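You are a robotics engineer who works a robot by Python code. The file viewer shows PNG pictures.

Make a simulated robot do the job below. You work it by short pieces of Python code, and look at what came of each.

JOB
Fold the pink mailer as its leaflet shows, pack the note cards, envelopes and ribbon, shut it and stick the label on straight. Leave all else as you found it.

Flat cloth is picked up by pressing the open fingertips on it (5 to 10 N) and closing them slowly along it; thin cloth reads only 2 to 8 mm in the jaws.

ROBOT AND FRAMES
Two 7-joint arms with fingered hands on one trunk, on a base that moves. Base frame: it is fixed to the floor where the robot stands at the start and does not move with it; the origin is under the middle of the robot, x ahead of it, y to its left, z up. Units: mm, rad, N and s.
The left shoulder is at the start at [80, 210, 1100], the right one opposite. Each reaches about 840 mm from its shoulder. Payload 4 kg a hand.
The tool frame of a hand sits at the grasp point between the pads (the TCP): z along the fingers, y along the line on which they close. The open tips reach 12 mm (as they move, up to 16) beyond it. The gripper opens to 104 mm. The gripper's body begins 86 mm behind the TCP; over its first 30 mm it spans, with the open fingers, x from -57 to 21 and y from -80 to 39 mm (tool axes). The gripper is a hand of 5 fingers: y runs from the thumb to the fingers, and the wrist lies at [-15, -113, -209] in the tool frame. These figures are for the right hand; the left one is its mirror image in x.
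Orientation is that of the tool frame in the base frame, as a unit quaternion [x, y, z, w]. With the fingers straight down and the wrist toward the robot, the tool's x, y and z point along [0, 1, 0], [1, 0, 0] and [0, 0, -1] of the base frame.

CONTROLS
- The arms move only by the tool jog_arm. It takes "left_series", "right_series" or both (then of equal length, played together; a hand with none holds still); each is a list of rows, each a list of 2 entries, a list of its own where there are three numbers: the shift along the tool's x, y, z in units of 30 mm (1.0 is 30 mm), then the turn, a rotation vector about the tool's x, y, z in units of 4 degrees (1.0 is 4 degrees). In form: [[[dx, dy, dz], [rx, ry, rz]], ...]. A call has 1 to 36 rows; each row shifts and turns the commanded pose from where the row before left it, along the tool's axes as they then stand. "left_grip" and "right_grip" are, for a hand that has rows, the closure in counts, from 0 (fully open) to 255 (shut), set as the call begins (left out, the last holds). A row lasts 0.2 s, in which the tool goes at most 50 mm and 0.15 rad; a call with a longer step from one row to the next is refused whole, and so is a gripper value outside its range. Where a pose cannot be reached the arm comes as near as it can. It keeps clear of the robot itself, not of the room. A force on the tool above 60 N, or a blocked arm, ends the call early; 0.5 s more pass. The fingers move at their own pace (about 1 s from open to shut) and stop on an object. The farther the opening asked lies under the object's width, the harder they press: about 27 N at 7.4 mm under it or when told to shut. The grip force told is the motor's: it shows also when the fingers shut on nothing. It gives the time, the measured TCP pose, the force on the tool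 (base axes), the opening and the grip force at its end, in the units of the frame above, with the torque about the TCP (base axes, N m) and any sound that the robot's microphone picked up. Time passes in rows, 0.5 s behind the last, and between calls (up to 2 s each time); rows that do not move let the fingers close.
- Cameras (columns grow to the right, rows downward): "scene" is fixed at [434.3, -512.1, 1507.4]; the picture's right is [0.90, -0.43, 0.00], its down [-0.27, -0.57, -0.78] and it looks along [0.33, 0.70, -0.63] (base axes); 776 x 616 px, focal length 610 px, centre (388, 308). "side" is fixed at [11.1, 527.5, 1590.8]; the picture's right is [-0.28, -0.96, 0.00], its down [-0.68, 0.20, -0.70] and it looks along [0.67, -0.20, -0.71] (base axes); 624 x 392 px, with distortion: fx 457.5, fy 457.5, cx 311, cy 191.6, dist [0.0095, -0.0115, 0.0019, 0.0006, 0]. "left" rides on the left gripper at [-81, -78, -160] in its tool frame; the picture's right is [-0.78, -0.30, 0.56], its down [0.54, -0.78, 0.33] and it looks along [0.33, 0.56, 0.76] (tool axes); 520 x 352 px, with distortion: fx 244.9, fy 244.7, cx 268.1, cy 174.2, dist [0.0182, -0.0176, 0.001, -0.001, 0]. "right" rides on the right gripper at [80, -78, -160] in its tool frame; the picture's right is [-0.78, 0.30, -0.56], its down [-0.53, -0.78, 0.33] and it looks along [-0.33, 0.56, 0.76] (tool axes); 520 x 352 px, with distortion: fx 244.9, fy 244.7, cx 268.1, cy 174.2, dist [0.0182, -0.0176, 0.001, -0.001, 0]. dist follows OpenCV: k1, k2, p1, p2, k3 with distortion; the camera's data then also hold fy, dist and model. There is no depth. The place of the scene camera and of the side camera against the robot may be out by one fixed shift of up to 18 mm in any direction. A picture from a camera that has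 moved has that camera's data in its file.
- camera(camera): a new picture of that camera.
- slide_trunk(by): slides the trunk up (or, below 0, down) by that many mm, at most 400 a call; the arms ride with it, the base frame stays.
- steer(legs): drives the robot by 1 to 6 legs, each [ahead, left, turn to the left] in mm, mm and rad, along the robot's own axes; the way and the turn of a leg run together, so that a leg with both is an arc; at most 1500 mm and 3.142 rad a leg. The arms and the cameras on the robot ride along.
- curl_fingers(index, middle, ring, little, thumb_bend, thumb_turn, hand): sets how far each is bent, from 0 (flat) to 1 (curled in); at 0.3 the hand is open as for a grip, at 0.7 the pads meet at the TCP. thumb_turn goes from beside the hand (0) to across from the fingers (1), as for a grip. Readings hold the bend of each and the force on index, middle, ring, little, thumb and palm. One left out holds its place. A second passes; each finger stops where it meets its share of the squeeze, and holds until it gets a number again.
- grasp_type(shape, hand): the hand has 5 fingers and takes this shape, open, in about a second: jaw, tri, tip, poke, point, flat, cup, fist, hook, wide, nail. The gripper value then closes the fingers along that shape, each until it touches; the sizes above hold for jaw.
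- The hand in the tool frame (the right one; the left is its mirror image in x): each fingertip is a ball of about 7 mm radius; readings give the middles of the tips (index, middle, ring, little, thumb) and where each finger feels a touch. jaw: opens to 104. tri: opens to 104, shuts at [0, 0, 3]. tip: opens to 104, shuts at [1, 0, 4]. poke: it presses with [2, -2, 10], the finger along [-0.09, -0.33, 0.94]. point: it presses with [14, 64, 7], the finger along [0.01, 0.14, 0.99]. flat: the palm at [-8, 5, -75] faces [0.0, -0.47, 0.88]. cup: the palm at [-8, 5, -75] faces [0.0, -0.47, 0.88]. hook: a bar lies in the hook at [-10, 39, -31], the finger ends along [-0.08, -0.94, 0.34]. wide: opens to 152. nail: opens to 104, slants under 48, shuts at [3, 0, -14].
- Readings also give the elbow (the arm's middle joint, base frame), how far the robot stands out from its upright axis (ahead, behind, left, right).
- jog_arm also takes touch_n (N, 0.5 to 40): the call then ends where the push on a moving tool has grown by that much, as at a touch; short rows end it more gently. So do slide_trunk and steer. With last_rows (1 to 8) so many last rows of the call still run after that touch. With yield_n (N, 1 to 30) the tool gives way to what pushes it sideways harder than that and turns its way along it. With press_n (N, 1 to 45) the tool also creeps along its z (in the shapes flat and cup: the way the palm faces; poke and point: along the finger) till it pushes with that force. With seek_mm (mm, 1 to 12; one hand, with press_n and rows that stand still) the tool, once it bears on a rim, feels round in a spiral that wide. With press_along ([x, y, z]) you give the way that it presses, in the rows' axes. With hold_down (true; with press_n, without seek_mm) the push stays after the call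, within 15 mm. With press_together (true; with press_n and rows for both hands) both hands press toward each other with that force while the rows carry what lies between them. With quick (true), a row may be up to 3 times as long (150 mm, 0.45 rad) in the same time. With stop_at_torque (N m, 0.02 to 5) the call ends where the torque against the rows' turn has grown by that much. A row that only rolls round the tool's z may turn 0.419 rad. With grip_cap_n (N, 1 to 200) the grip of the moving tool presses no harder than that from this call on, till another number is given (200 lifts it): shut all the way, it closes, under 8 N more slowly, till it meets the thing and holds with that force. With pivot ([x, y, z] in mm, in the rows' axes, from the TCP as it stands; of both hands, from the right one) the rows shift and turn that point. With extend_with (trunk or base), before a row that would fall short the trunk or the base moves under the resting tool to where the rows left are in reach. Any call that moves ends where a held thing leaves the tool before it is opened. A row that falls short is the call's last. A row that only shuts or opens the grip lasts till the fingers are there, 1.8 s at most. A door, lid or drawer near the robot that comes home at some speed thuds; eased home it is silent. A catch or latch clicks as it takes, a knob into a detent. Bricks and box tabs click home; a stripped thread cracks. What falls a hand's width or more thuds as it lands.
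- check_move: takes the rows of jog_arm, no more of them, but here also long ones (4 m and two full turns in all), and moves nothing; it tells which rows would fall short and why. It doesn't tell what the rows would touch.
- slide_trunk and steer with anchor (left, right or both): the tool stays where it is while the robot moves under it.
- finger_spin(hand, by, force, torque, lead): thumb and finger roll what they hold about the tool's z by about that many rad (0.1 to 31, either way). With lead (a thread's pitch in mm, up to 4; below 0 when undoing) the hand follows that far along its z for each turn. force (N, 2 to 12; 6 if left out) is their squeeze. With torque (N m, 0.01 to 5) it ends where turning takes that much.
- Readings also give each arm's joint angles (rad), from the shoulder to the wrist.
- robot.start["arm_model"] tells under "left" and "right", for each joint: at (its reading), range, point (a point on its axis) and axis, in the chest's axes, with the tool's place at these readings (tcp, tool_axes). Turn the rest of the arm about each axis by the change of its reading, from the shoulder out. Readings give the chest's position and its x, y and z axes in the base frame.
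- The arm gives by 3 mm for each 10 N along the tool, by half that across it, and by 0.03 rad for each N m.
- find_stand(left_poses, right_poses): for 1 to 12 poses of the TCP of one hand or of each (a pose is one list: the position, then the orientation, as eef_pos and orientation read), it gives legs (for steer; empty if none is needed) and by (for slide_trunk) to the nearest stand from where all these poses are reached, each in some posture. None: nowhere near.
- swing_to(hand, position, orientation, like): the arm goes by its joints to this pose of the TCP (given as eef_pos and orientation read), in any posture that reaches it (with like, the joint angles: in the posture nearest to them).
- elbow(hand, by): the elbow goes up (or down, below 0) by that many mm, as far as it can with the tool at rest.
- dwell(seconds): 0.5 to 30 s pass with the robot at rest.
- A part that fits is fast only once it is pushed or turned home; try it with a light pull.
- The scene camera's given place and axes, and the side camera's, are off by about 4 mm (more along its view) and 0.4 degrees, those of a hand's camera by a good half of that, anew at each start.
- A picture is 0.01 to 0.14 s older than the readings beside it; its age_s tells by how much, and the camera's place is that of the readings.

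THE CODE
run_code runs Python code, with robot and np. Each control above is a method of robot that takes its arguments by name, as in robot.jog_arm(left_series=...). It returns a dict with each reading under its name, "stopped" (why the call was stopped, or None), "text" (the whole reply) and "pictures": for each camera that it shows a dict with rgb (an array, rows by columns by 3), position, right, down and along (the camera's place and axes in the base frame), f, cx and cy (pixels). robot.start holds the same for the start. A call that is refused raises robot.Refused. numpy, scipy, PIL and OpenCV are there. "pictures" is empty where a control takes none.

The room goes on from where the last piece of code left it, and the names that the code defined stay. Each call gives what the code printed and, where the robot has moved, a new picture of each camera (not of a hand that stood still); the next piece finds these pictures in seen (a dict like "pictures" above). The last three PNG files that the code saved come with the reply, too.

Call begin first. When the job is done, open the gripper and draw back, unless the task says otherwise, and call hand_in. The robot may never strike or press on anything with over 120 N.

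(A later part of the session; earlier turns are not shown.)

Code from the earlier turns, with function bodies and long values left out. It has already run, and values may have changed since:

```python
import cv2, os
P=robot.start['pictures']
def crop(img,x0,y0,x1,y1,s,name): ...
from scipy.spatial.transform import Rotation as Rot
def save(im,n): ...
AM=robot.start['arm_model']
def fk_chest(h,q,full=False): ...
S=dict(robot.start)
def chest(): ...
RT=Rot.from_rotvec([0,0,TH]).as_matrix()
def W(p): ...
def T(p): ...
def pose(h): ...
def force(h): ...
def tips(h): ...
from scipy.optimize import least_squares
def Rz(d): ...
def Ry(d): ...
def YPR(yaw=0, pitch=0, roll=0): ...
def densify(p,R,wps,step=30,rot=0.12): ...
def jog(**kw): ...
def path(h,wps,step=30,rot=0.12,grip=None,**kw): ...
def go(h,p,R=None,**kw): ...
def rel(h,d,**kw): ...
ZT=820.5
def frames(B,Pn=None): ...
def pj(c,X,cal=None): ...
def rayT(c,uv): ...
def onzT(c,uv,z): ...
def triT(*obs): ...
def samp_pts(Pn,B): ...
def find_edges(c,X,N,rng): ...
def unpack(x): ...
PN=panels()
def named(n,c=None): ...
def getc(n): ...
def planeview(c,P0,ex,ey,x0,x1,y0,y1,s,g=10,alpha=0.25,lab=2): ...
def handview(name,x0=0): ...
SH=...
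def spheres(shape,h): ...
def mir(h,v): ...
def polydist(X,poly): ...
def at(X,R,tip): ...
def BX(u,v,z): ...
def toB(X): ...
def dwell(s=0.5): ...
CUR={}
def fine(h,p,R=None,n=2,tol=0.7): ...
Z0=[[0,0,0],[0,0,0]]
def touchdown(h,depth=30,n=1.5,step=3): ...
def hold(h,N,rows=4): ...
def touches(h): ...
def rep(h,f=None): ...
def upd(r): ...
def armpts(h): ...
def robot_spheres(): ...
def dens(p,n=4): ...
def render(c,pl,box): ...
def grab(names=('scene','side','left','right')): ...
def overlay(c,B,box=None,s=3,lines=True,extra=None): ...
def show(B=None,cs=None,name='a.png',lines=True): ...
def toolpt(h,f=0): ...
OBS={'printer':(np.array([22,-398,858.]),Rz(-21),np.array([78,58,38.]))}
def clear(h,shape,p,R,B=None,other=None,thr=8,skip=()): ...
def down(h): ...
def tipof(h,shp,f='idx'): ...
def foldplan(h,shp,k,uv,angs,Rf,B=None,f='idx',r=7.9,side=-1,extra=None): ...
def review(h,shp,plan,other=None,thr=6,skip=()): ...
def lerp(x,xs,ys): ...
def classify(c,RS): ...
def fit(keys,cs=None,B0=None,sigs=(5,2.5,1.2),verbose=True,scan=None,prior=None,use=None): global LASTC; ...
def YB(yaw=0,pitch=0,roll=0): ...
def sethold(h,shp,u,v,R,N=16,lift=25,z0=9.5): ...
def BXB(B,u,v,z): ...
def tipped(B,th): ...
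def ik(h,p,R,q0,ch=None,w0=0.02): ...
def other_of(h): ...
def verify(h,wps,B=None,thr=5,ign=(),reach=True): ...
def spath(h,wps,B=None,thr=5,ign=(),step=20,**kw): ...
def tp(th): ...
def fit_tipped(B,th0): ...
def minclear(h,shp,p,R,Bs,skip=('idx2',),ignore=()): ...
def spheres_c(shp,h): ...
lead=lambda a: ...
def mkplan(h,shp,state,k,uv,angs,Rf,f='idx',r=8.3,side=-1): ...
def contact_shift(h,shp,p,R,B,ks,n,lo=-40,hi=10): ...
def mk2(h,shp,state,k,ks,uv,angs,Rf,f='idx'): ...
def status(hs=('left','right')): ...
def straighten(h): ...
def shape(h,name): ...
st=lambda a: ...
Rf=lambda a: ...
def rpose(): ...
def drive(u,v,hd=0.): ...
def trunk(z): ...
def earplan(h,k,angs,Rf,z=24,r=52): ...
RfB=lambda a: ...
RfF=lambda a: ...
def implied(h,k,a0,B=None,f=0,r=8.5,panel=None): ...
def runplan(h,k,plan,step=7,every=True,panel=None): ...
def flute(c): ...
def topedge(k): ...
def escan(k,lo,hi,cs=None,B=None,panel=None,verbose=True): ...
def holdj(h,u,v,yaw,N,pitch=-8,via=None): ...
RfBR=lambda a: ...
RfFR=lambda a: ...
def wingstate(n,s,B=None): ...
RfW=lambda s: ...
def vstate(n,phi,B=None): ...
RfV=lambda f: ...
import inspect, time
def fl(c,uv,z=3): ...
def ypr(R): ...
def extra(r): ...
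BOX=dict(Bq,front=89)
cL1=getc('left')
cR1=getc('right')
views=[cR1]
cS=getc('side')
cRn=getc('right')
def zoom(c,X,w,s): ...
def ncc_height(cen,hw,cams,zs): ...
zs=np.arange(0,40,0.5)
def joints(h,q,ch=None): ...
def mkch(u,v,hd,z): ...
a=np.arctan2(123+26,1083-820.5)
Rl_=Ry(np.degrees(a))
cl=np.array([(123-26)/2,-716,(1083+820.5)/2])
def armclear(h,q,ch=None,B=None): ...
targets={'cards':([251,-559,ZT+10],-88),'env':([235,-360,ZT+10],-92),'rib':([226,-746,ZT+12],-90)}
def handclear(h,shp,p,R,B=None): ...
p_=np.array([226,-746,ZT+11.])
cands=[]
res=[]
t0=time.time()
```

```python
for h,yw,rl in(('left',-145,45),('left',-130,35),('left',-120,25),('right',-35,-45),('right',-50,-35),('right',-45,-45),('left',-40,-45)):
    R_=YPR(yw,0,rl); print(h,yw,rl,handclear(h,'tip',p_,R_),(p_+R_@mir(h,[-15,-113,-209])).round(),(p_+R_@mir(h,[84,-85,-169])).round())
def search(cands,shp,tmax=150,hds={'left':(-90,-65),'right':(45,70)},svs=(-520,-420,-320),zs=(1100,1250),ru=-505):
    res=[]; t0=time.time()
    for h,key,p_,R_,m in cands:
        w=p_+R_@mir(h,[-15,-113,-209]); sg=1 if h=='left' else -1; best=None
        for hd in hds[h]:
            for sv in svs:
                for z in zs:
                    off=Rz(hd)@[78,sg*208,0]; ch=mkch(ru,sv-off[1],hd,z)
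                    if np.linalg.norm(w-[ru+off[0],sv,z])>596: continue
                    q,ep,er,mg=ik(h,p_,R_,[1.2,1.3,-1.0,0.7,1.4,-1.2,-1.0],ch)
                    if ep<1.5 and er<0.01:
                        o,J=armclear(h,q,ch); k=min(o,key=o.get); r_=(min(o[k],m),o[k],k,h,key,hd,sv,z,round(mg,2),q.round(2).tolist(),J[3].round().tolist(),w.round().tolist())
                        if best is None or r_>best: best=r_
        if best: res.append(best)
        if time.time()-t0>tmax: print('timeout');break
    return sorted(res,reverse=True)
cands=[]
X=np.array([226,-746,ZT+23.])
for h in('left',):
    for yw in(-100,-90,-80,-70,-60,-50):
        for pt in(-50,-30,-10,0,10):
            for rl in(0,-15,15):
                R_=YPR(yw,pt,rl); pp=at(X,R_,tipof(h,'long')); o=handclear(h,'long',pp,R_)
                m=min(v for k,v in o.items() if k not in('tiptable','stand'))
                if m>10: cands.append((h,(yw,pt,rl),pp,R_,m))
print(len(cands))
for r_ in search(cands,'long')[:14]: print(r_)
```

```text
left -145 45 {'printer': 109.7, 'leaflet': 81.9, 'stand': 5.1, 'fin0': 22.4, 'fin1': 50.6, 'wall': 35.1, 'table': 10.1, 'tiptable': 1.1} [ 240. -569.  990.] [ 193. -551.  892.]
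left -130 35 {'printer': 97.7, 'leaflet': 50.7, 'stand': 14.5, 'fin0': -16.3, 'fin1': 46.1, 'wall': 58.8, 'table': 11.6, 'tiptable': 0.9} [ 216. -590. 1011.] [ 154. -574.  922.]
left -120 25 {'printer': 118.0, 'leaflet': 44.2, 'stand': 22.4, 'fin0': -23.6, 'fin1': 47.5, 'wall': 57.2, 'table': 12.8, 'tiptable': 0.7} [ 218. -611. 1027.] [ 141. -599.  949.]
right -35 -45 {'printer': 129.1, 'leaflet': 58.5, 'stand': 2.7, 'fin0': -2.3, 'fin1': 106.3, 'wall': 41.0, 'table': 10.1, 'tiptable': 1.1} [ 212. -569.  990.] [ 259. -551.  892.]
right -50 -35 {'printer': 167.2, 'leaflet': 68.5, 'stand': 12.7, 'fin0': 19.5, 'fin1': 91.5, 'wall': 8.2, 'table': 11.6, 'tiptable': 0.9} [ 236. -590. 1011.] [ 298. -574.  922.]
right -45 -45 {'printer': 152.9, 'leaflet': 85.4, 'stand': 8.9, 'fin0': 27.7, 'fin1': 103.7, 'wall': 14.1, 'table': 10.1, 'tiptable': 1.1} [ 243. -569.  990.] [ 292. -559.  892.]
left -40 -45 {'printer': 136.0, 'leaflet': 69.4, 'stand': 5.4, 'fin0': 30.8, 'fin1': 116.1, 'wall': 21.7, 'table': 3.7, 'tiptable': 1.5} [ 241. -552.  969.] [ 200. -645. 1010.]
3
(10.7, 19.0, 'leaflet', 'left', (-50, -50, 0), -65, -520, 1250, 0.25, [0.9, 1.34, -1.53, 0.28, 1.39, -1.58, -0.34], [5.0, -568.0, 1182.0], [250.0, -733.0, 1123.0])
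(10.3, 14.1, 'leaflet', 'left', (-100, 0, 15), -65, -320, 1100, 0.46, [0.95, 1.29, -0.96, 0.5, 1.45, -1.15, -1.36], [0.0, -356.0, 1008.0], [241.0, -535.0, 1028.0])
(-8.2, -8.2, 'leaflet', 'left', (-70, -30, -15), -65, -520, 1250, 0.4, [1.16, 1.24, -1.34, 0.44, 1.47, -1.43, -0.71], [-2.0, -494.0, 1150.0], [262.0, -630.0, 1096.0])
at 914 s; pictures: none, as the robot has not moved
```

```python
SH['tip72']={k:np.array(v,float).copy() for k,v in SH['tip'].items()}
SH['tip72']['idx']=np.array([[10,28,-79],[5,40,-34],[2,43,-9],[0,43,3.]]); SH['tip72']['thb']=np.array([[0,-27,-90],[0,-38,-50],[0,-42,-16],[0,-43,2.]])
p_=np.array([226,-746,ZT+11.]); cands=[]
for h in('left','right'):
    for yw in range(-170,1,10):
        for rl in (-55,-50,-45,-40,-30,30,40,45,50,55):
            R_=YPR(yw,0,rl); o=handclear(h,'tip72',p_,R_)
            m=min(v for k,v in o.items() if k not in('table','tiptable','stand')); w=p_+R_@mir(h,[-15,-113,-209])
            if m>10 and o['table']>3 and o['stand']>5 and w[1]>-600: cands.append((h,(yw,rl,float(o['table'])),p_,R_,m))
print(len(cands))
RS_=search(cands,'tip72',hds={'left':(-90,-65),'right':(50,70)},svs=(-450,-380,-300,-220),zs=(1050,1150),ru=-495)
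for r_ in RS_[:16]: print(r_)
```

```text
13
(4.2, 4.2, 'printer', 'left', (-40, -45, 3.7), -90, -300, 1050, 0.21, [1.2, 1.33, -0.64, 0.24, 1.5, -1.03, -0.18], [-15.0, -393.0, 964.0], [241.0, -552.0, 969.0])
(2.9, 2.9, 'printer', 'left', (-150, 50, 8.0), -65, -300, 1050, 0.26, [0.76, 1.33, -0.65, 0.29, 1.64, -1.32, -2.53], [-1.0, -393.0, 963.0], [249.0, -559.0, 977.0])
(1.2, 1.2, 'printer', 'left', (-150, 55, 7.2), -90, -300, 1050, 0.19, [1.19, 1.32, -0.53, 0.23, 1.61, -1.3, -2.66], [-17.0, -397.0, 961.0], [243.0, -549.0, 964.0])
(-1.5, -1.5, 'leaflet', 'left', (-40, -40, 9.2), -90, -300, 1050, 0.29, [1.21, 1.33, -0.69, 0.32, 1.43, -1.02, -0.11], [-14.0, -390.0, 964.0], [233.0, -562.0, 982.0])
(-6.3, -6.3, 'printer', 'left', (-50, -30, 12.5), -65, -380, 1050, 0.6, [1.01, 1.28, -0.9, 0.64, 1.48, -1.17, -0.17], [10.0, -400.0, 954.0], [243.0, -584.0, 1005.0])
(-8.4, -8.4, 'leaflet', 'left', (-150, 40, 9.3), -65, -380, 1050, 0.42, [0.95, 1.33, -0.86, 0.46, 1.73, -1.46, -2.35], [13.0, -419.0, 968.0], [262.0, -583.0, 1001.0])
(-12.1, -12.1, 'printer', 'left', (-150, 45, 8.6), -65, -380, 1050, 0.52, [0.99, 1.26, -0.82, 0.56, 1.72, -1.42, -2.38], [8.0, -405.0, 948.0], [255.0, -571.0, 990.0])
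(-22.3, -22.3, 'leaflet', 'right', (-40, -45, 8.6), 70, -300, 1150, 0.21, [1.66, 1.14, 0.36, 0.33, -1.24, -0.96, 0.23], [-26.0, -406.0, 1007.0], [228.0, -568.0, 990.0])
(-29.5, -29.5, 'leaflet', 'right', (-40, -50, 8.0), 70, -380, 1150, 0.37, [1.5, 0.97, 0.19, 0.6, -1.14, -1.17, 0.23], [-41.0, -442.0, 963.0], [236.0, -558.0, 977.0])
(-29.7, -29.7, 'leaflet', 'right', (-40, -55, 7.2), 70, -380, 1150, 0.35, [1.52, 0.98, 0.06, 0.51, -1.14, -1.2, 0.29], [-40.0, -450.0, 967.0], [244.0, -549.0, 964.0])
(-48.0, -48.0, 'leaflet', 'right', (-150, 45, 3.7), 70, -450, 1150, 0.0, [1.61, 1.52, -2.57, 0.68, 1.52, -1.47, -3.0], [5.0, -575.0, 1151.0], [245.0, -552.0, 969.0])
at 914 s; pictures: none, as the robot has not moved
```

```python
cS0=getc('side')
print([k for k in P]); 
c0=named('side',P['side']) if 'name' not in P['side'] else P['side']
for uv in((618.5,68),(478,12)): print(onzT(c0,uv,ZT).round())
print('R1',onzT(cR1,(347,277),ZT).round(),onzT(cR1,(338,350),ZT).round())
print('leaflet TR',triT((cR1,(232.5,321.5)),(c0,(472.5,-4))), onzT(cR1,(232.5,321.5),1083).round())
im=cv2.resize(c0['rgb'],None,fx=2,fy=2,interpolation=cv2.INTER_CUBIC); save(im,'a.png')
save(cv2.resize(cS0['rgb'][280:,360:],None,fx=4,fy=4,interpolation=cv2.INTER_CUBIC),'b.png')
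print(rpose(), robot.start['stands out'])
```

```text
['scene', 'right', 'left', 'side']
[ -181. -1389.   820.]
[  350. -1374.   820.]
R1 [  364. -1399.   820.] [  168. -1398.   820.]
leaflet TR (array([ 124.37, -939.62, 1064.31]), array([2.8, 2.8])) [ 126. -928. 1083.]
(array([-563.07, -482.54]), np.float64(0.17453712815443642)) [500.0, 270.0, 533.0, 298.0]
at 916 s; pictures: a.png, b.png
```

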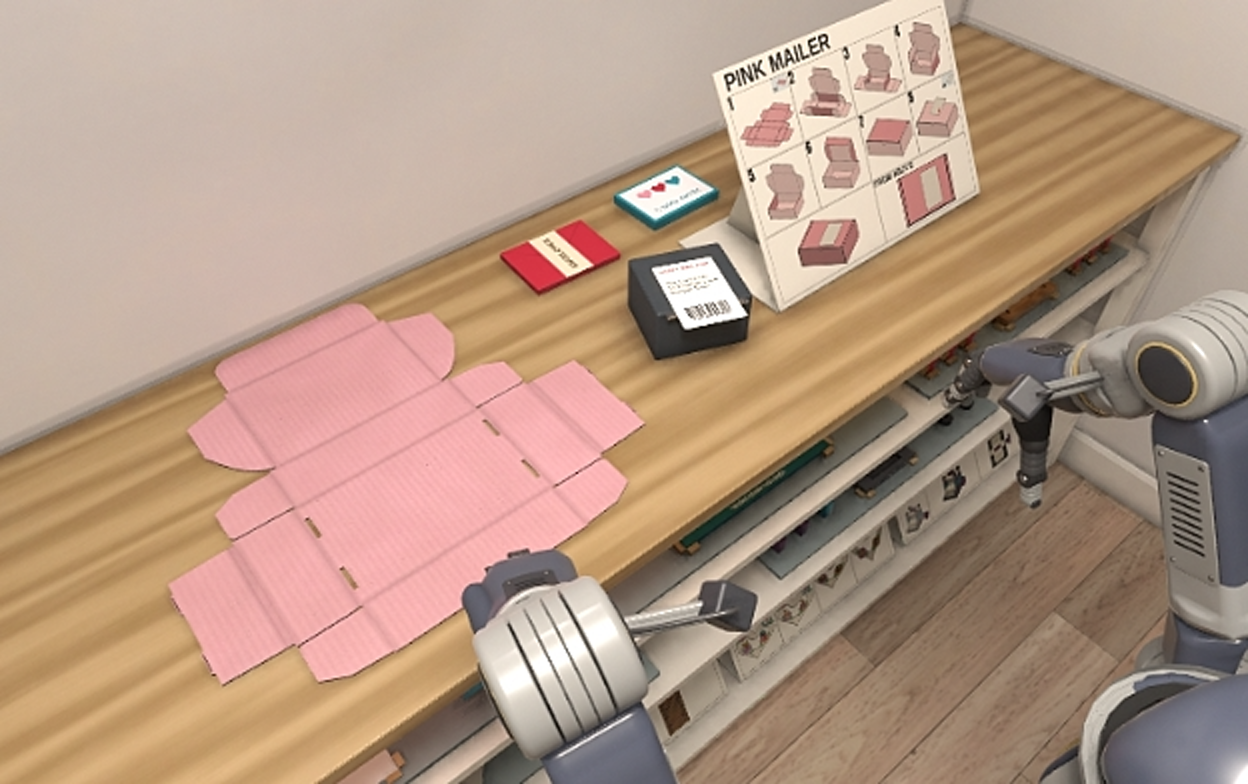

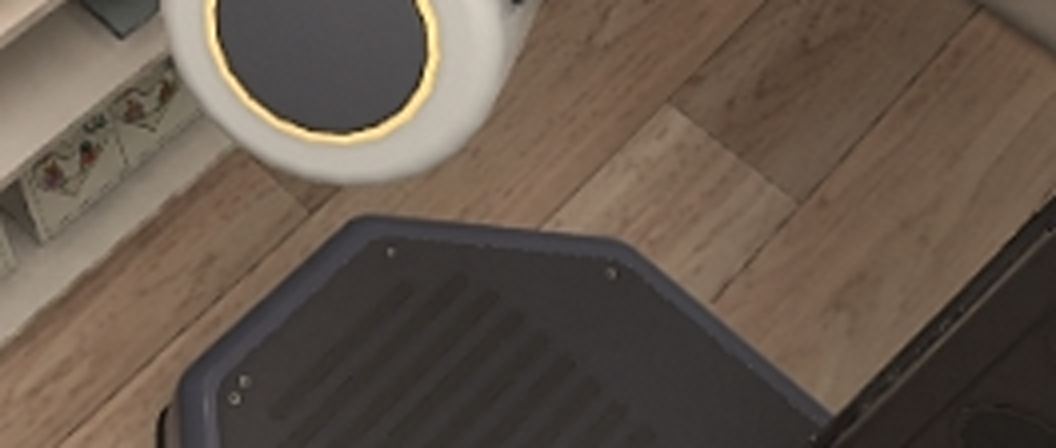

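```python
r0=np.array([*rpose()[0],0])
for z in(150,200,250,300):
    print(z,[(onzT(cS0,uv,z)-r0).round()[:2].tolist() for uv in((448.75,334),(515.5,340),(405,375))])
print('shelf foot',[onzT(cS0,(360+x/4,280+y/4),z).round().tolist() for x,y in((120,238),) for z in(0,60,100)])
def ik3(h,p,R,q0,ch,q3):
    lo,hi=np.array(AM[h]['range']).T; c,Rc=ch; pw=W(p); Rw=RT@R; q0=np.clip(np.array(q0,float),lo+1e-3,hi-1e-3)
    def f(q):
        a,A=fk_chest(h,q); return np.concatenate([(c+Rc@a-pw)/10,Rot.from_matrix(Rw.T@Rc@A).as_rotvec()*20,[0.3*(q[2]-q3)]])
    o=least_squares(f,q0,bounds=(lo,hi),xtol=1e-4,ftol=1e-5); r=o.fun
    return o.x,float(np.linalg.norm(r[:3])*10),float(np.linalg.norm(r[3:6])/20),float(np.min(np.minimum(o.x-lo,hi-o.x)))
cands=[]
for h in('right',):
    for yw in range(10,171,10):
        for rl in (-55,-50,-45,-40,-30,-20,-10,0,10,20,30,40,45):
            R_=YPR(yw,0,rl); o=handclear(h,'tip72',p_,R_)
            m=min(v for k,v in o.items() if k not in('table','tiptable','stand')); w=p_+R_@mir(h,[-15,-113,-209])
            if m>12 and o['table']>3 and o['stand']>5 and w[1]<-870: cands.append((h,(yw,rl,float(o['table'])),p_,R_,m))
print([(c[1],c[4]) for c in cands])
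res=[]
for h,key,pp,R_,m in cands:
    w=pp+R_@mir(h,[-15,-113,-209]); best=None
    for hd,rv in((60,-1060),(75,-1060),(50,-1060),(65,-980)):
        for z in(1100,1200):
            off=Rz(hd)@[78,-208,0]; ch=mkch(-500,rv,hd,z)
            if np.linalg.norm(w-[-500+off[0],rv+off[1],z])>596: continue
            for q3 in(-0.9,-1.5):
                q,ep,er,mg=ik3(h,pp,R_,[1.2,1.3,q3,0.7,1.4,-1.2,-1.0],ch,q3)
                if ep<1.5 and er<0.01:
                    o,J=armclear(h,q,ch); o.pop('wall'); k=min(o,key=o.get); r_=(min(o[k],m),o[k],k,key,hd,rv,z,round(mg,2),q.round(2).tolist(),J[3].round().tolist(),w.round().tolist())
                    if best is None or r_[:2]>best[:2]: best=r_
    if best: res.append(best)
for r_ in sorted(res,reverse=True)[:12]: print(r_)
```

```text
150 [[264.0, -149.0], [111.0, -305.0], [260.0, 68.0]]
200 [[254.0, -120.0], [107.0, -271.0], [251.0, 90.0]]
250 [[244.0, -91.0], [102.0, -237.0], [241.0, 111.0]]
300 [[234.0, -62.0], [98.0, -202.0], [231.0, 132.0]]
shelf foot [[-149.0, -532.0, 0.0], [-165.0, -504.0, 60.0], [-176.0, -486.0, 100.0]]
[((40, 45, 3.7), 15.9), ((50, 20, 12.8), 12.9), ((120, -20, 11.5), 18.0), ((130, -40, 9.3), 14.3), ((130, -30, 10.5), 28.9), ((140, -50, 8.0), 14.6), ((140, -45, 8.6), 19.8), ((140, -40, 9.3), 25.5), ((140, -30, 10.5), 21.3), ((150, -55, 7.2), 17.3), ((150, -50, 8.0), 21.4), ((150, -45, 8.6), 19.7), ((150, -40, 9.3), 12.6)]
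(25.5, 35.3, 'leaflet', (140, -40, 9.3), 60, -1060, 1100, 0.6, [1.04, 1.36, -1.5, 0.68, 2.26, -1.09, -2.28], [16.0, -1118.0, 1034.0], [234.0, -913.0, 1001.0])
(21.4, 54.5, 'leaflet', (150, -50, 8.0), 60, -1060, 1100, 0.35, [1.03, 1.32, -1.5, 0.57, 2.43, -1.2, -2.65], [14.0, -1114.0, 1025.0], [249.0, -933.0, 977.0])
(19.8, 43.1, 'leaflet', (140, -45, 8.6), 60, -1060, 1100, 0.58, [1.1, 1.32, -1.5, 0.76, 2.29, -1.01, -2.35], [12.0, -1134.0, 1025.0], [224.0, -924.0, 990.0])
(19.7, 43.2, 'leaflet', (150, -45, 8.6), 60, -1060, 1100, 0.43, [0.98, 1.35, -1.5, 0.5, 2.39, -1.26, -2.58], [16.0, -1098.0, 1034.0], [255.0, -921.0, 990.0])
(17.3, 64.1, 'leaflet', (150, -55, 7.2), 60, -1060, 1100, 0.26, [1.08, 1.29, -1.5, 0.62, 2.48, -1.15, -2.74], [10.0, -1127.0, 1015.0], [243.0, -943.0, 964.0])
(15.9, 60.9, 'leaflet', (40, 45, 3.7), 60, -1060, 1100, 0.59, [1.08, 1.3, -1.5, 0.64, 2.28, -0.87, -0.24], [10.0, -1127.0, 1017.0], [241.0, -940.0, 969.0])
(15.6, 15.6, 'leaflet', (130, -30, 10.5), 60, -1060, 1100, 0.65, [1.0, 1.39, -1.5, 0.68, 2.14, -1.07, -1.95], [18.0, -1105.0, 1045.0], [229.0, -891.0, 1020.0])
(14.6, 50.6, 'leaflet', (140, -50, 8.0), 60, -1060, 1100, 0.55, [1.15, 1.29, -1.5, 0.82, 2.31, -0.94, -2.44], [7.0, -1147.0, 1014.0], [216.0, -934.0, 977.0])
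(14.3, 26.7, 'fin1', (130, -40, 9.3), 60, -1060, 1100, 0.74, [1.13, 1.33, -1.5, 0.88, 2.12, -0.89, -2.03], [11.0, -1141.0, 1026.0], [205.0, -912.0, 1001.0])
(14.2, 14.2, 'leaflet', (140, -30, 10.5), 75, -1060, 1100, 0.51, [1.36, 1.4, -1.5, 0.65, 2.21, -1.28, -2.18], [19.0, -1075.0, 1046.0], [254.0, -889.0, 1020.0])
(12.6, 30.3, 'leaflet', (150, -40, 9.3), 75, -1060, 1100, 0.49, [1.37, 1.37, -1.5, 0.6, 2.32, -1.34, -2.5], [17.0, -1078.0, 1037.0], [262.0, -909.0, 1001.0])
(10.9, 10.9, 'leaflet', (50, 20, 12.8), 60, -1060, 1100, 0.71, [1.02, 1.39, -1.5, 0.75, 1.84, -0.89, -0.16], [18.0, -1111.0, 1044.0], [219.0, -888.0, 1023.0])
at 916 s; pictures: none, as the robot has not moved
```

```python
def search3(cands,stands,zs,q3s=(-0.9,-1.5),ru=-475):
    res=[]
    for h,key,pp,R_,m in cands:
        w=pp+R_@mir(h,[-15,-113,-209]); best=None; sg=1 if h=='left' else -1
        for hd,sv in stands:
            for z in zs:
                off=Rz(hd)@[78,sg*208,0]; ch=mkch(ru,sv-off[1],hd,z)
                if np.linalg.norm(w-[ru+off[0],sv,z])>594: continue
                for q3 in q3s:
                    q,ep,er,mg=ik3(h,pp,R_,[1.2,1.3,q3,0.7,1.4,-1.2,-1.0],ch,q3)
                    if ep<1.5 and er<0.01:
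                        o,J=armclear(h,q,ch); o.pop('wall'); k=min(o,key=o.get); r_=(min(o[k],m),o[k],k,key,hd,sv,z,round(mg,2),q.round(2).tolist(),J[3].round().tolist(),w.round().tolist())
                        if best is None or r_[:2]>best[:2]: best=r_
        if best: res.append(best)
    return sorted(res,reverse=True)
cands=[]
for h in('left',):
    for yw in range(-165,1,5):
        for rl in (-45,-40,-35,-30,30,35,40,45,50,55):
            R_=YPR(yw,0,rl); o=handclear(h,'tip72',p_,R_)
            m=min(v for k,v in o.items() if k not in('table','tiptable','stand')); w=p_+R_@mir(h,[-15,-113,-209])
            if m>15 and o['table']>5 and o['stand']>5 and w[1]>-585: cands.append((h,(yw,rl,float(o['table'])),p_,R_,m))
print(len(cands))
for r_ in search3(cands,[(-70,v) for v in(-420,-360,-300,-240)],(1020,1080,1140))[:10]: print(r_)
```

```text
13
(32.4, 35.8, 'fin0', (-150, 55, 7.2), -70, -360, 1080, 0.37, [1.25, 1.31, -1.5, 0.75, 2.44, -1.05, -2.63], [36.0, -334.0, 1002.0], [243.0, -549.0, 964.0])
(26.4, 30.3, 'leaflet', (-150, 50, 8.0), -70, -360, 1080, 0.46, [1.2, 1.34, -1.5, 0.7, 2.4, -1.1, -2.53], [39.0, -346.0, 1012.0], [249.0, -559.0, 977.0])
(22.4, 27.0, 'fin0', (-145, 45, 8.6), -70, -360, 1020, 0.52, [1.23, 1.48, -1.5, 0.81, 2.34, -1.08, -2.25], [46.0, -339.0, 991.0], [240.0, -569.0, 990.0])
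(21.3, 24.0, 'fin0', (-45, -35, 12.2), -70, -360, 1020, 0.65, [1.22, 1.48, -1.5, 0.8, 2.06, -0.91, 0.02], [46.0, -342.0, 994.0], [240.0, -573.0, 994.0])
(20.1, 22.7, 'fin0', (-145, 50, 8.0), -70, -420, 1080, 0.44, [1.43, 1.3, -1.5, 0.95, 2.31, -1.03, -2.44], [26.0, -341.0, 1001.0], [232.0, -558.0, 977.0])
(20.0, 21.8, 'fin0', (-40, -40, 9.2), -70, -360, 1020, 0.6, [1.26, 1.45, -1.5, 0.87, 2.06, -0.83, 0.11], [44.0, -328.0, 985.0], [233.0, -562.0, 982.0])
(19.7, 28.6, 'leaflet', (-150, 45, 8.6), -70, -360, 1020, 0.47, [1.17, 1.48, -1.5, 0.69, 2.39, -1.2, -2.36], [46.0, -354.0, 994.0], [255.0, -571.0, 990.0])
(19.5, 19.5, 'leaflet', (-145, 40, 9.3), -70, -360, 1020, 0.54, [1.17, 1.5, -1.5, 0.72, 2.32, -1.17, -2.19], [47.0, -357.0, 1000.0], [248.0, -581.0, 1001.0])
(18.8, 32.2, 'printer', (-45, -40, 9.2), -70, -300, 1020, 0.5, [1.01, 1.48, -1.5, 0.54, 2.2, -0.92, -0.07], [43.0, -344.0, 992.0], [249.0, -563.0, 982.0])
(18.1, 20.6, 'fin0', (-145, 55, 7.2), -70, -420, 1080, 0.4, [1.47, 1.27, -1.5, 0.99, 2.34, -0.98, -2.54], [19.0, -331.0, 990.0], [225.0, -548.0, 964.0])
at 916 s; pictures: none, as the robot has not moved
```

```python
def onv(c,uv,v):
    o,d=rayT(c,uv); return o+d*(v-o[1])/d[1]
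print('fin',onv(cS,(363.6,110.7),-590).round(),onv(cS,(370.7,94.3),-590).round())
upd(robot.grasp_type(shape='wide',hand='left')); dwell(2)
WT={}
for g in(0,20,35,50,65,100):
    jog(left_series=[Z0]*4,left_grip=g); dwell(0.7); WT[g]=(S['left_gripper_width'],S['left_fingertips']); print(g,WT[g],S['left_bend'])
    if g==35: cw=getc('left')
jog(left_series=[Z0]*4,left_grip=0)
drive(-640,-400,0); drive(-640,-400,-70); status(); print(S['stands out'])
save(cv2.resize(cw['rgb'],None,fx=2,fy=2),'a.png')
```

```text
fin [ 154. -590.  823.] [ 134. -590.  887.]
0 (151.9, [[-6.4, 82.6, -14.5], [11.0, 82.2, -12.6], [26.9, 84.2, -16.6], [44.8, 75.6, -36.1], [0.0, -83.4, -15.8]]) [0.14, 0.16, 0.13, 0.0, 0.0, 1.0]
20 (139.8, [[-6.4, 77.6, -9.9], [10.8, 77.9, -8.0], [26.9, 77.6, -11.9], [44.1, 72.6, -32.0], [-1.0, -77.9, -10.6]]) [0.19, 0.2, 0.17, 0.07, 0.0, 1.0]
35 (130.1, [[-5.8, 72.3, -6.2], [10.9, 73.3, -5.2], [26.8, 72.2, -8.8], [42.7, 68.7, -28.3], [0.0, -73.4, -6.3]]) [0.22, 0.22, 0.21, 0.13, 0.0, 1.0]
50 (122.4, [[-5.3, 67.0, -2.5], [11.2, 66.6, -1.5], [26.7, 68.6, -3.7], [43.2, 66.1, -25.2], [-0.5, -68.9, -2.9]]) [0.26, 0.25, 0.24, 0.18, 0.01, 0.98]
65 (114.1, [[-6.7, 63.3, 0.0], [11.0, 63.9, 1.7], [26.7, 63.9, -1.2], [43.0, 60.8, -21.8], [0.8, -64.5, -1.4]]) [0.28, 0.28, 0.27, 0.25, 0.38, 0.97]
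100 (91.5, [[-6.4, 53.0, 3.9], [11.0, 52.6, 4.1], [26.7, 53.6, 0.1], [42.7, 53.1, -16.9], [0.5, -54.8, 3.2]]) [0.35, 0.35, 0.34, 0.35, 0.34, 0.98]
robot (array([-636.27, -398.51]), np.float64(0.2318329076675188))
robot (array([-641.14, -398.77]), np.float64(-67.31989113825654))
left p [-272.  -686.8 1198. ] z [ 0.03 -0.17 -0.99] y [ 0.21 -0.96  0.17] F [ 0.2 -0.7 -0.4] ff [0.0, 0.1, 0.1, 0.0, 0.1, 0.0] w 151.9 q [ 1.27  0.6  -1.08  2.35  0.67 -1.65  0.2 ] elbow [-260. -359. 1145.]
right p [-701.7 -870.3 1220.6] z [ 0.09 -0.14 -0.99] y [ 0.53 -0.83  0.17] F [ 0.5 -1.4  0.2] ff [0.0, 0.1, 0.1, 0.0, 0.0, 0.1] w 96.7 q [ 1.17  0.66 -0.9   2.34  0.75 -1.74  0.21] elbow [-935. -672. 1157.]
t 947.3 stopped None
[501.0, 270.0, 439.0, 448.0]
at 948 s; pictures: scene, right, left, side, a.png
```

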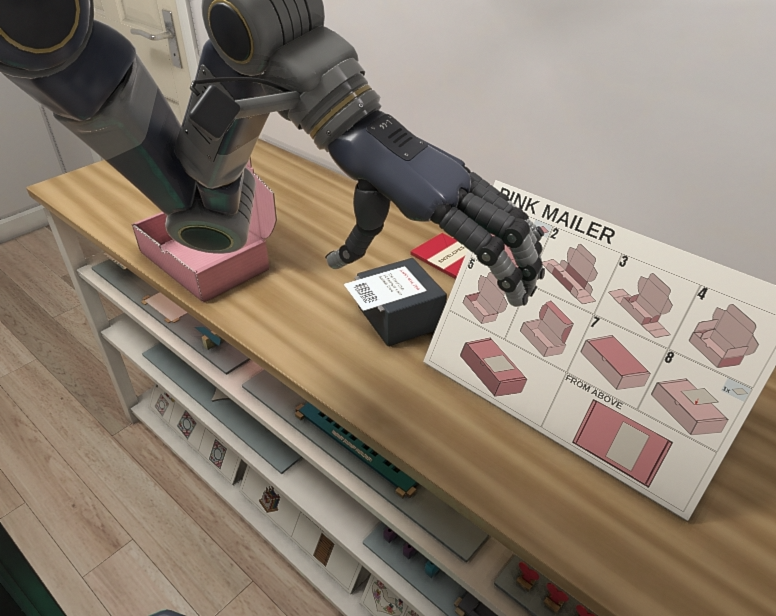

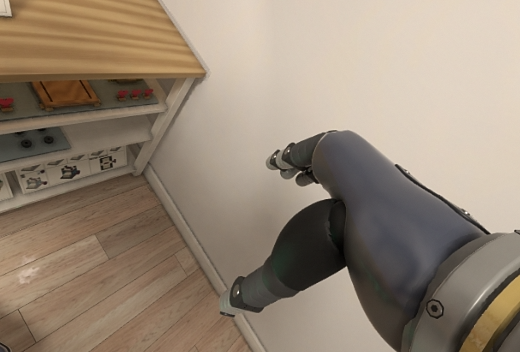

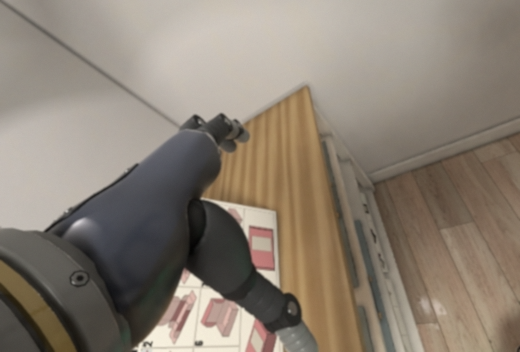

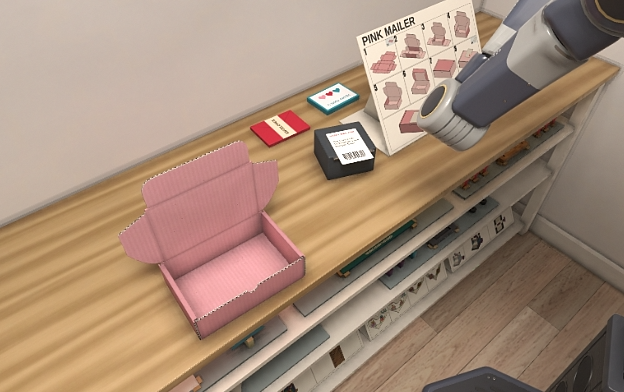

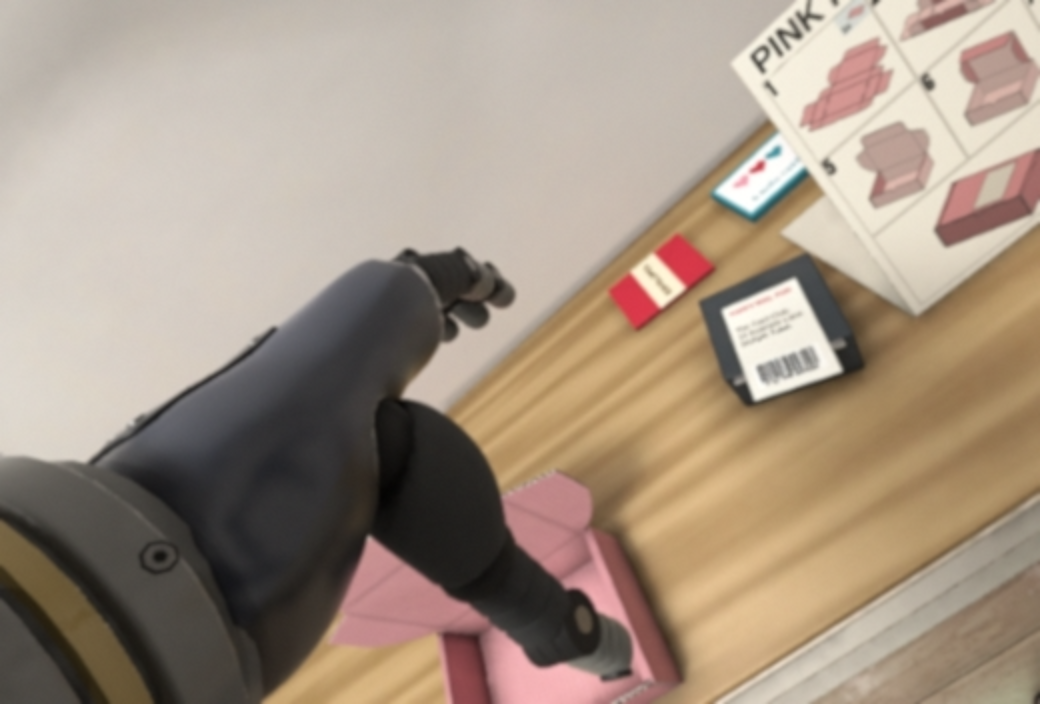

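```python
an=-np.degrees(np.arctan(0.3125)); Rf=Ry(an)
for i,v in enumerate((-590,-838)): OBS['fin%d'%i]=(np.array([124,v,924.])+Rf@[-35,0,0],Rf,np.array([37,4,108.]))
SH['wide']={'idx':[[10,28,-79],[8,63,-49],[7,78,-29],[6,83,-14]],'mid':[[-11,33,-79],[-11,74,-50],[-11,85,-28],[-11,82,-13]],'ring':[[-30,28,-80],[-29,65,-52],[-28,80,-31],[-27,84,-17]],'lit':[[-47,20,-82],[-46,48,-57],[-45,65,-44],[-45,76,-36]],'thb':[[0,-27,-90],[0,-48,-55],[0,-68,-29],[0,-83,-16]]}
CUR['left']='wide'
def armrep(h,B=None):
    o,J=armclear(h,S[h+'_joint angles'],None,B or BOX); hc=handclear(h,CUR[h],*pose(h))
    print(h,pose(h)[0].round(),'q',np.round(S[h+'_joint angles'],2),'elb',J[3].round(),'arm',{k:v for k,v in o.items() if v<70},'hand',{k:v for k,v in hc.items() if v<50})
Rc_=YPR(-88.2,0)
spath('left',[([-100,-560,1190],YPR(-85,5)),([50,-400,1170],Rc_)],step=30); armrep('left')
drive(-540,-385,-68); armrep('left')
drive(-484,-385,-68); armrep('left')
trunk(1200); armrep('left')
cL=getc('left'); save(cv2.resize(cL['rgb'],None,fx=2,fy=2,interpolation=cv2.INTER_CUBIC),'a.png')
```

```text
left [  51. -403. 1168.] q [ 1.74  1.09 -0.71  1.11  1.34 -1.8  -1.2 ] elb [-206. -242. 1246.] arm {} hand {}
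robot (array([-535.04, -384.63]), np.float64(-67.60637003582195))
left [ 152. -392. 1170.] q [ 1.74  1.08 -0.71  1.12  1.34 -1.8  -1.2 ] elb [-103. -228. 1247.] arm {} hand {}
robot (array([-487.43, -386.95]), np.float64(-67.49177847679579))
left [ 207. -392. 1167.] q [ 1.74  1.09 -0.71  1.12  1.34 -1.8  -1.2 ] elb [ -46. -228. 1245.] arm {'wall': 57.4} hand {}
left [ 205. -392.  970.] q [ 1.74  1.09 -0.72  1.11  1.35 -1.8  -1.2 ] elb [ -51. -229. 1048.] arm {'wall': 62.4, 'box': 19.1} hand {}
at 962 s; pictures: scene, right, left, side, a.png
```

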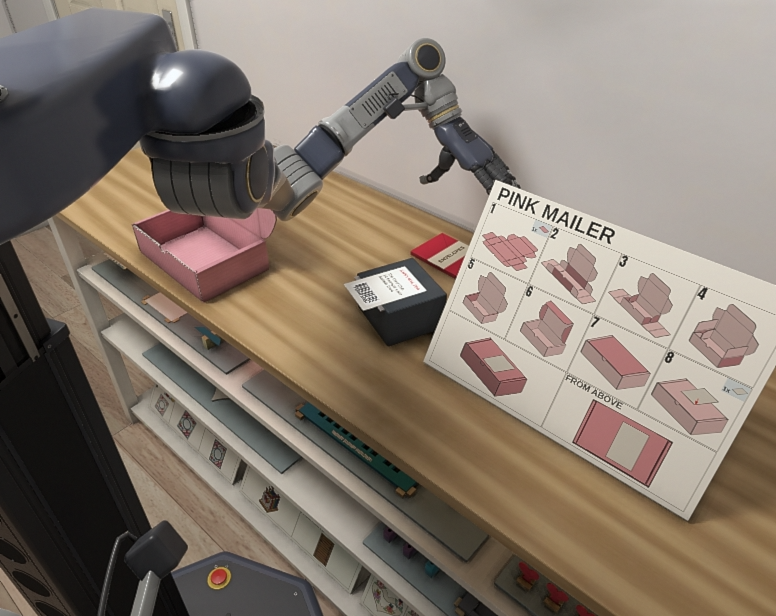

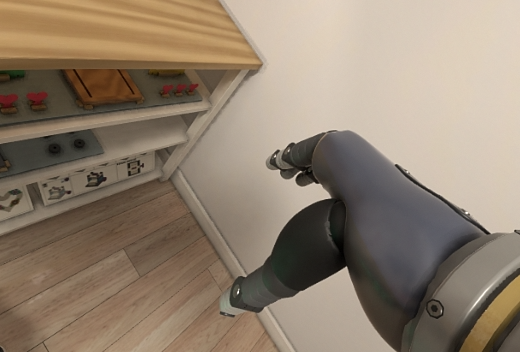

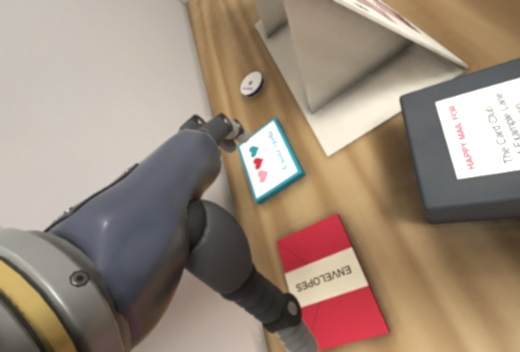

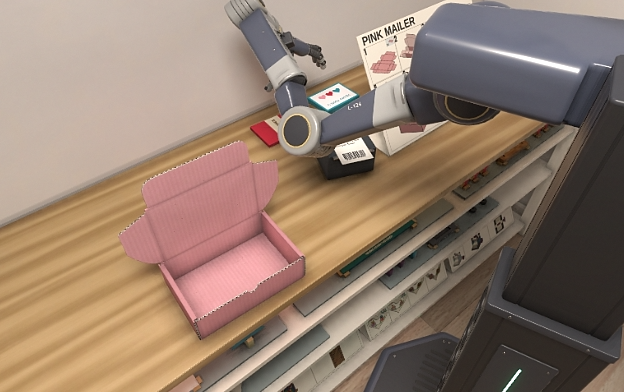

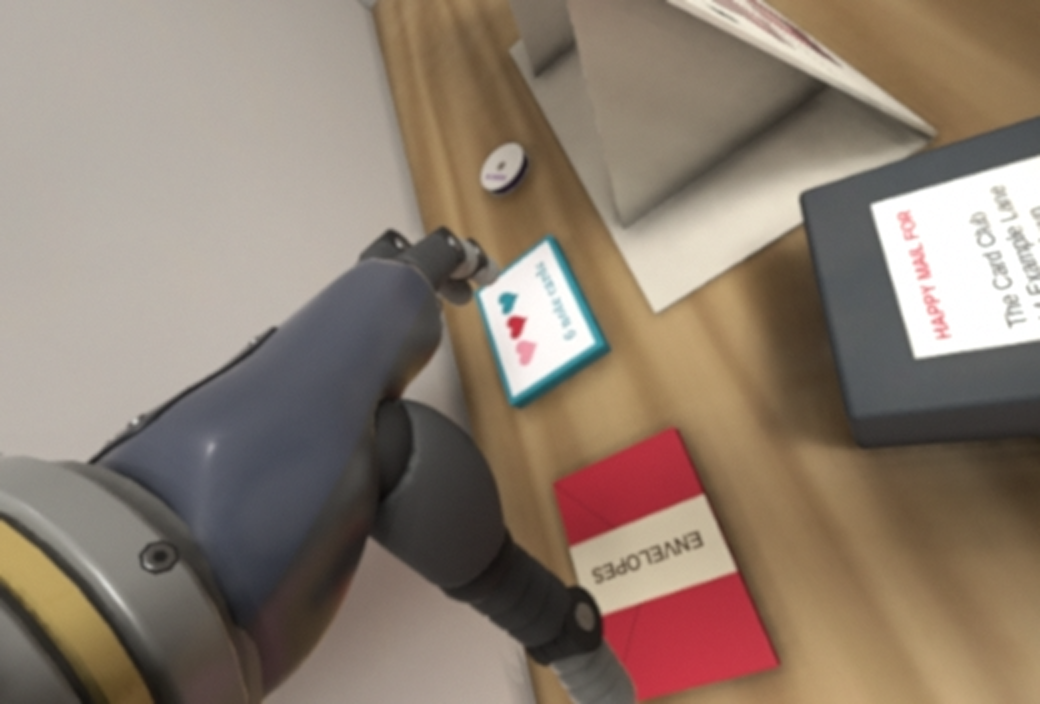

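```python
def predict(h,wps,B=None,step=25,ch=None,q=None,start=None):
    p,R=start or pose(h); q=np.array(S[h+'_joint angles'] if q is None else q); worst={}; q3=q[2]
    for p1,R1 in densify(p,R,[(np.array(a,float),b) for a,b in wps],step=step,rot=0.15):
        q,ep,er,mg=ik3(h,p1,R1,q,ch or chest(),q3); o,J=armclear(h,q,ch,B or BOX); o.pop('wall'); o['err']=-round(ep,1); o['margin']=round(mg*100)
        for k,v in handclear(h,CUR[h],p1,R1).items(): o['h_'+k]=v
        for k,v in o.items(): worst[k]=min(worst.get(k,1e9),v)
    print('pred',{k:v for k,v in worst.items() if v<45},'q',q.round(2),'elb',J[3].round())
w=[([235,-500,930],Rc_),([249,-559,ZT+60],Rc_)]
predict('left',w+[([249,-559,ZT+5],Rc_)])
if verify('left',w):
    for a in w: path('left',[a],step=20); armrep('left')
dwell(0.5); cL3=getc('left')
save(np.vstack([planeview(c,np.array([0,0,ZT+15]),[0,-1,0],[-1,0,0],470,800,-320,-170,3.5,g=10,lab=2,alpha=0.2) for c in(cL,cL3)]),'a.png')
```

```text
pred {'box': 26.8, 'err': -0.0, 'margin': 18, 'h_leaflet': 25.4, 'h_wall': 14.6, 'h_table': 11.0, 'h_tiptable': 12.0} q [ 1.28  1.   -0.72  0.67  1.21 -1.34 -1.3 ] elb [ -21. -340. 1026.]
left [ 234. -500.  929.] q [ 1.49  1.06 -0.73  0.99  1.26 -1.6  -1.14] elb [ -25. -288. 1041.] arm {'wall': 34.2, 'box': 64.5} hand {'wall': 30.3}
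left [ 251. -559.  882.] q [ 1.33  1.06 -0.76  0.8   1.24 -1.43 -1.17] elb [ -11. -327. 1043.] arm {'leaflet': 58.9, 'wall': 17.1} hand {'leaflet': 26.0, 'wall': 11.4}
at 970 s; pictures: scene, left, side, a.png
```

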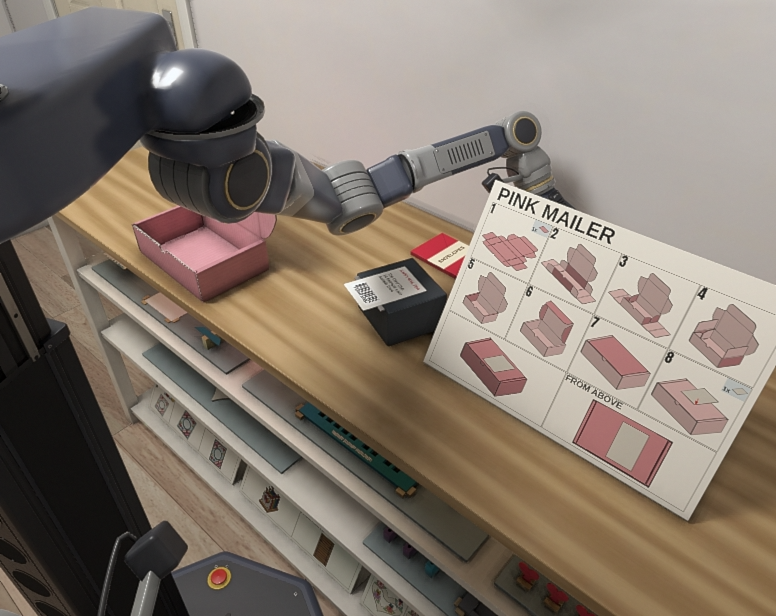

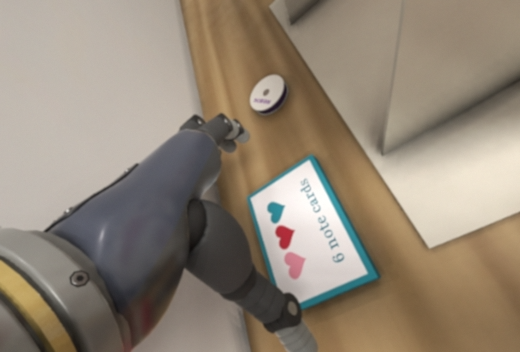

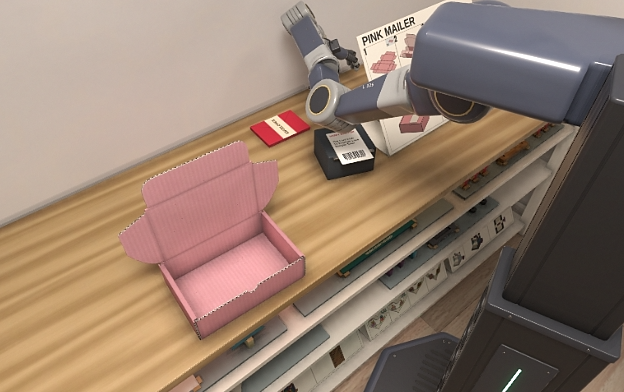

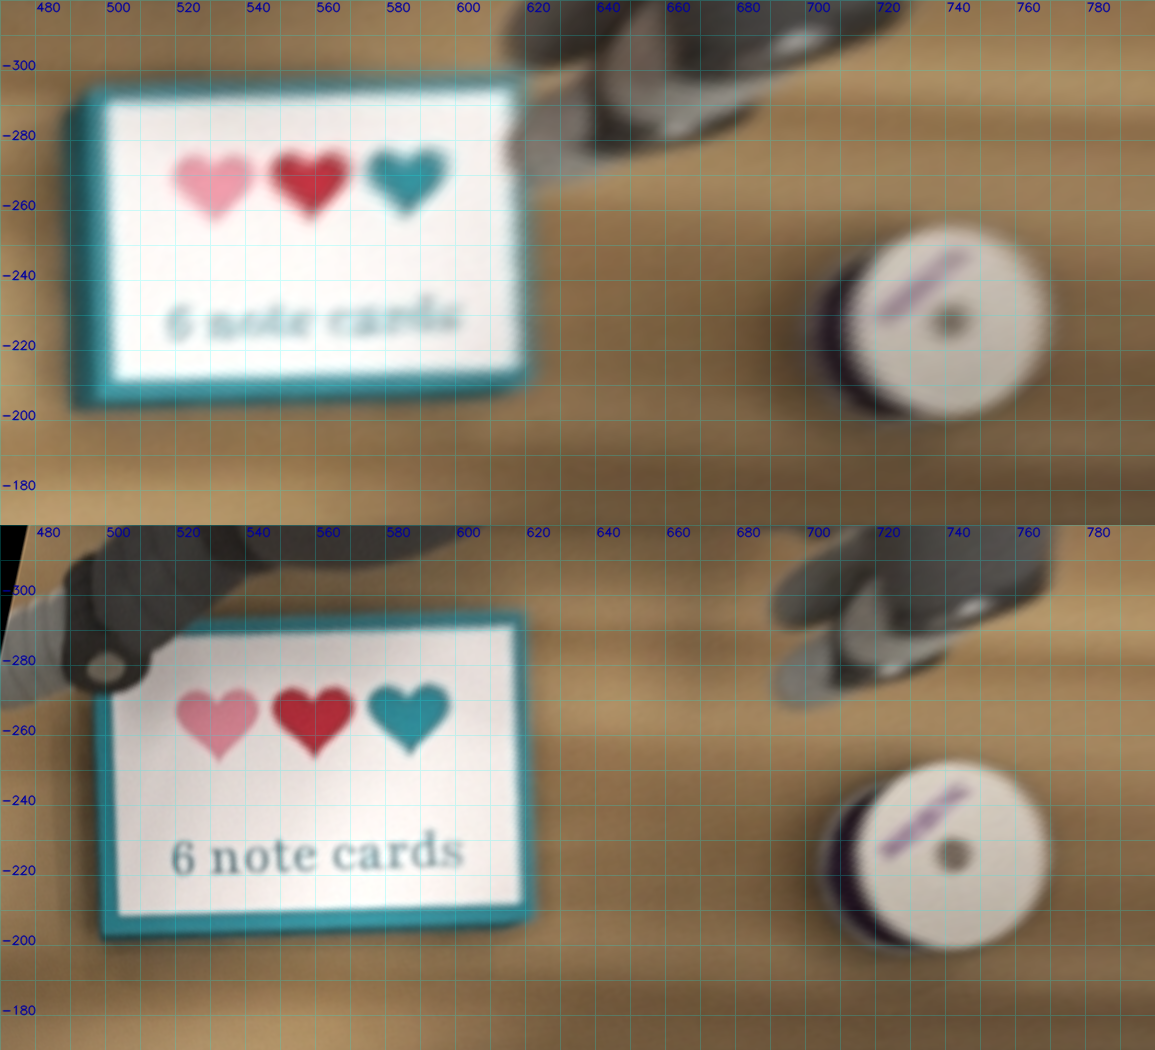

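```python
pc=np.array([247.5,-560,ZT+5.5])
go('left',pc+[0,0,15],Rc_,step=12); fine('left',pc+[0,0,15],Rc_)
go('left',pc,Rc_,step=4,touch_n=4); fine('left',pc,Rc_,n=1); armrep('left')
r=jog(left_series=[Z0]*3,left_grip=25,grip_cap_n=14); print(S['left_gripper_width'],S['left_finger forces'])
r=jog(left_series=[Z0]*6,left_grip=75,grip_cap_n=14); print(S['left_gripper_width'],S['left_finger_force'],S['left_finger forces'],S.get('left_touch'),force('left').round(1))
print((tips('left')-[0,0,ZT]).round(1))
rel('left',[0,0,30],step=5); print(S['left_gripper_width'],S['left_finger forces'],force('left').round(1))
cL4=getc('left'); save(cv2.resize(cL4['rgb'],None,fx=2,fy=2,interpolation=cv2.INTER_CUBIC),'a.png')
```

```text
left [ 247. -560.  826.] q [ 1.31  0.99 -0.75  0.72  1.22 -1.34 -1.28] elb [ -23. -335. 1024.] arm {'printer': 63.6, 'leaflet': 63.3, 'wall': 20.6} hand {'leaflet': 47.8, 'wall': 17.1, 'table': 12.0, 'tiptable': 13.0}
138.4 [0.0, 0.0, 0.0, 0.0, 0.0, 0.1]
117.4 14.2 [10.8, 5.0, 2.2, 0.0, 17.7, 0.0] [[-6.1, 61.1, -6.4], [11.1, 62.3, 1.0], [27.2, 60.9, -4.9], None, [-0.4, -62.9, -8.3]] [ 0.6 -0.1  3. ]
[[ 244.4 -626.     8.6]
 [ 261.2 -625.3    7.8]
 [ 276.9 -624.3   10.9]
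 [ 292.3 -613.6   26.8]
 [ 244.7 -489.7    9.6]]
116.8 [10.3, 4.7, 2.4, 0.1, 17.7, 0.0] [-0.  -0.1  0. ]
at 984 s; pictures: scene, left, side, a.png
```

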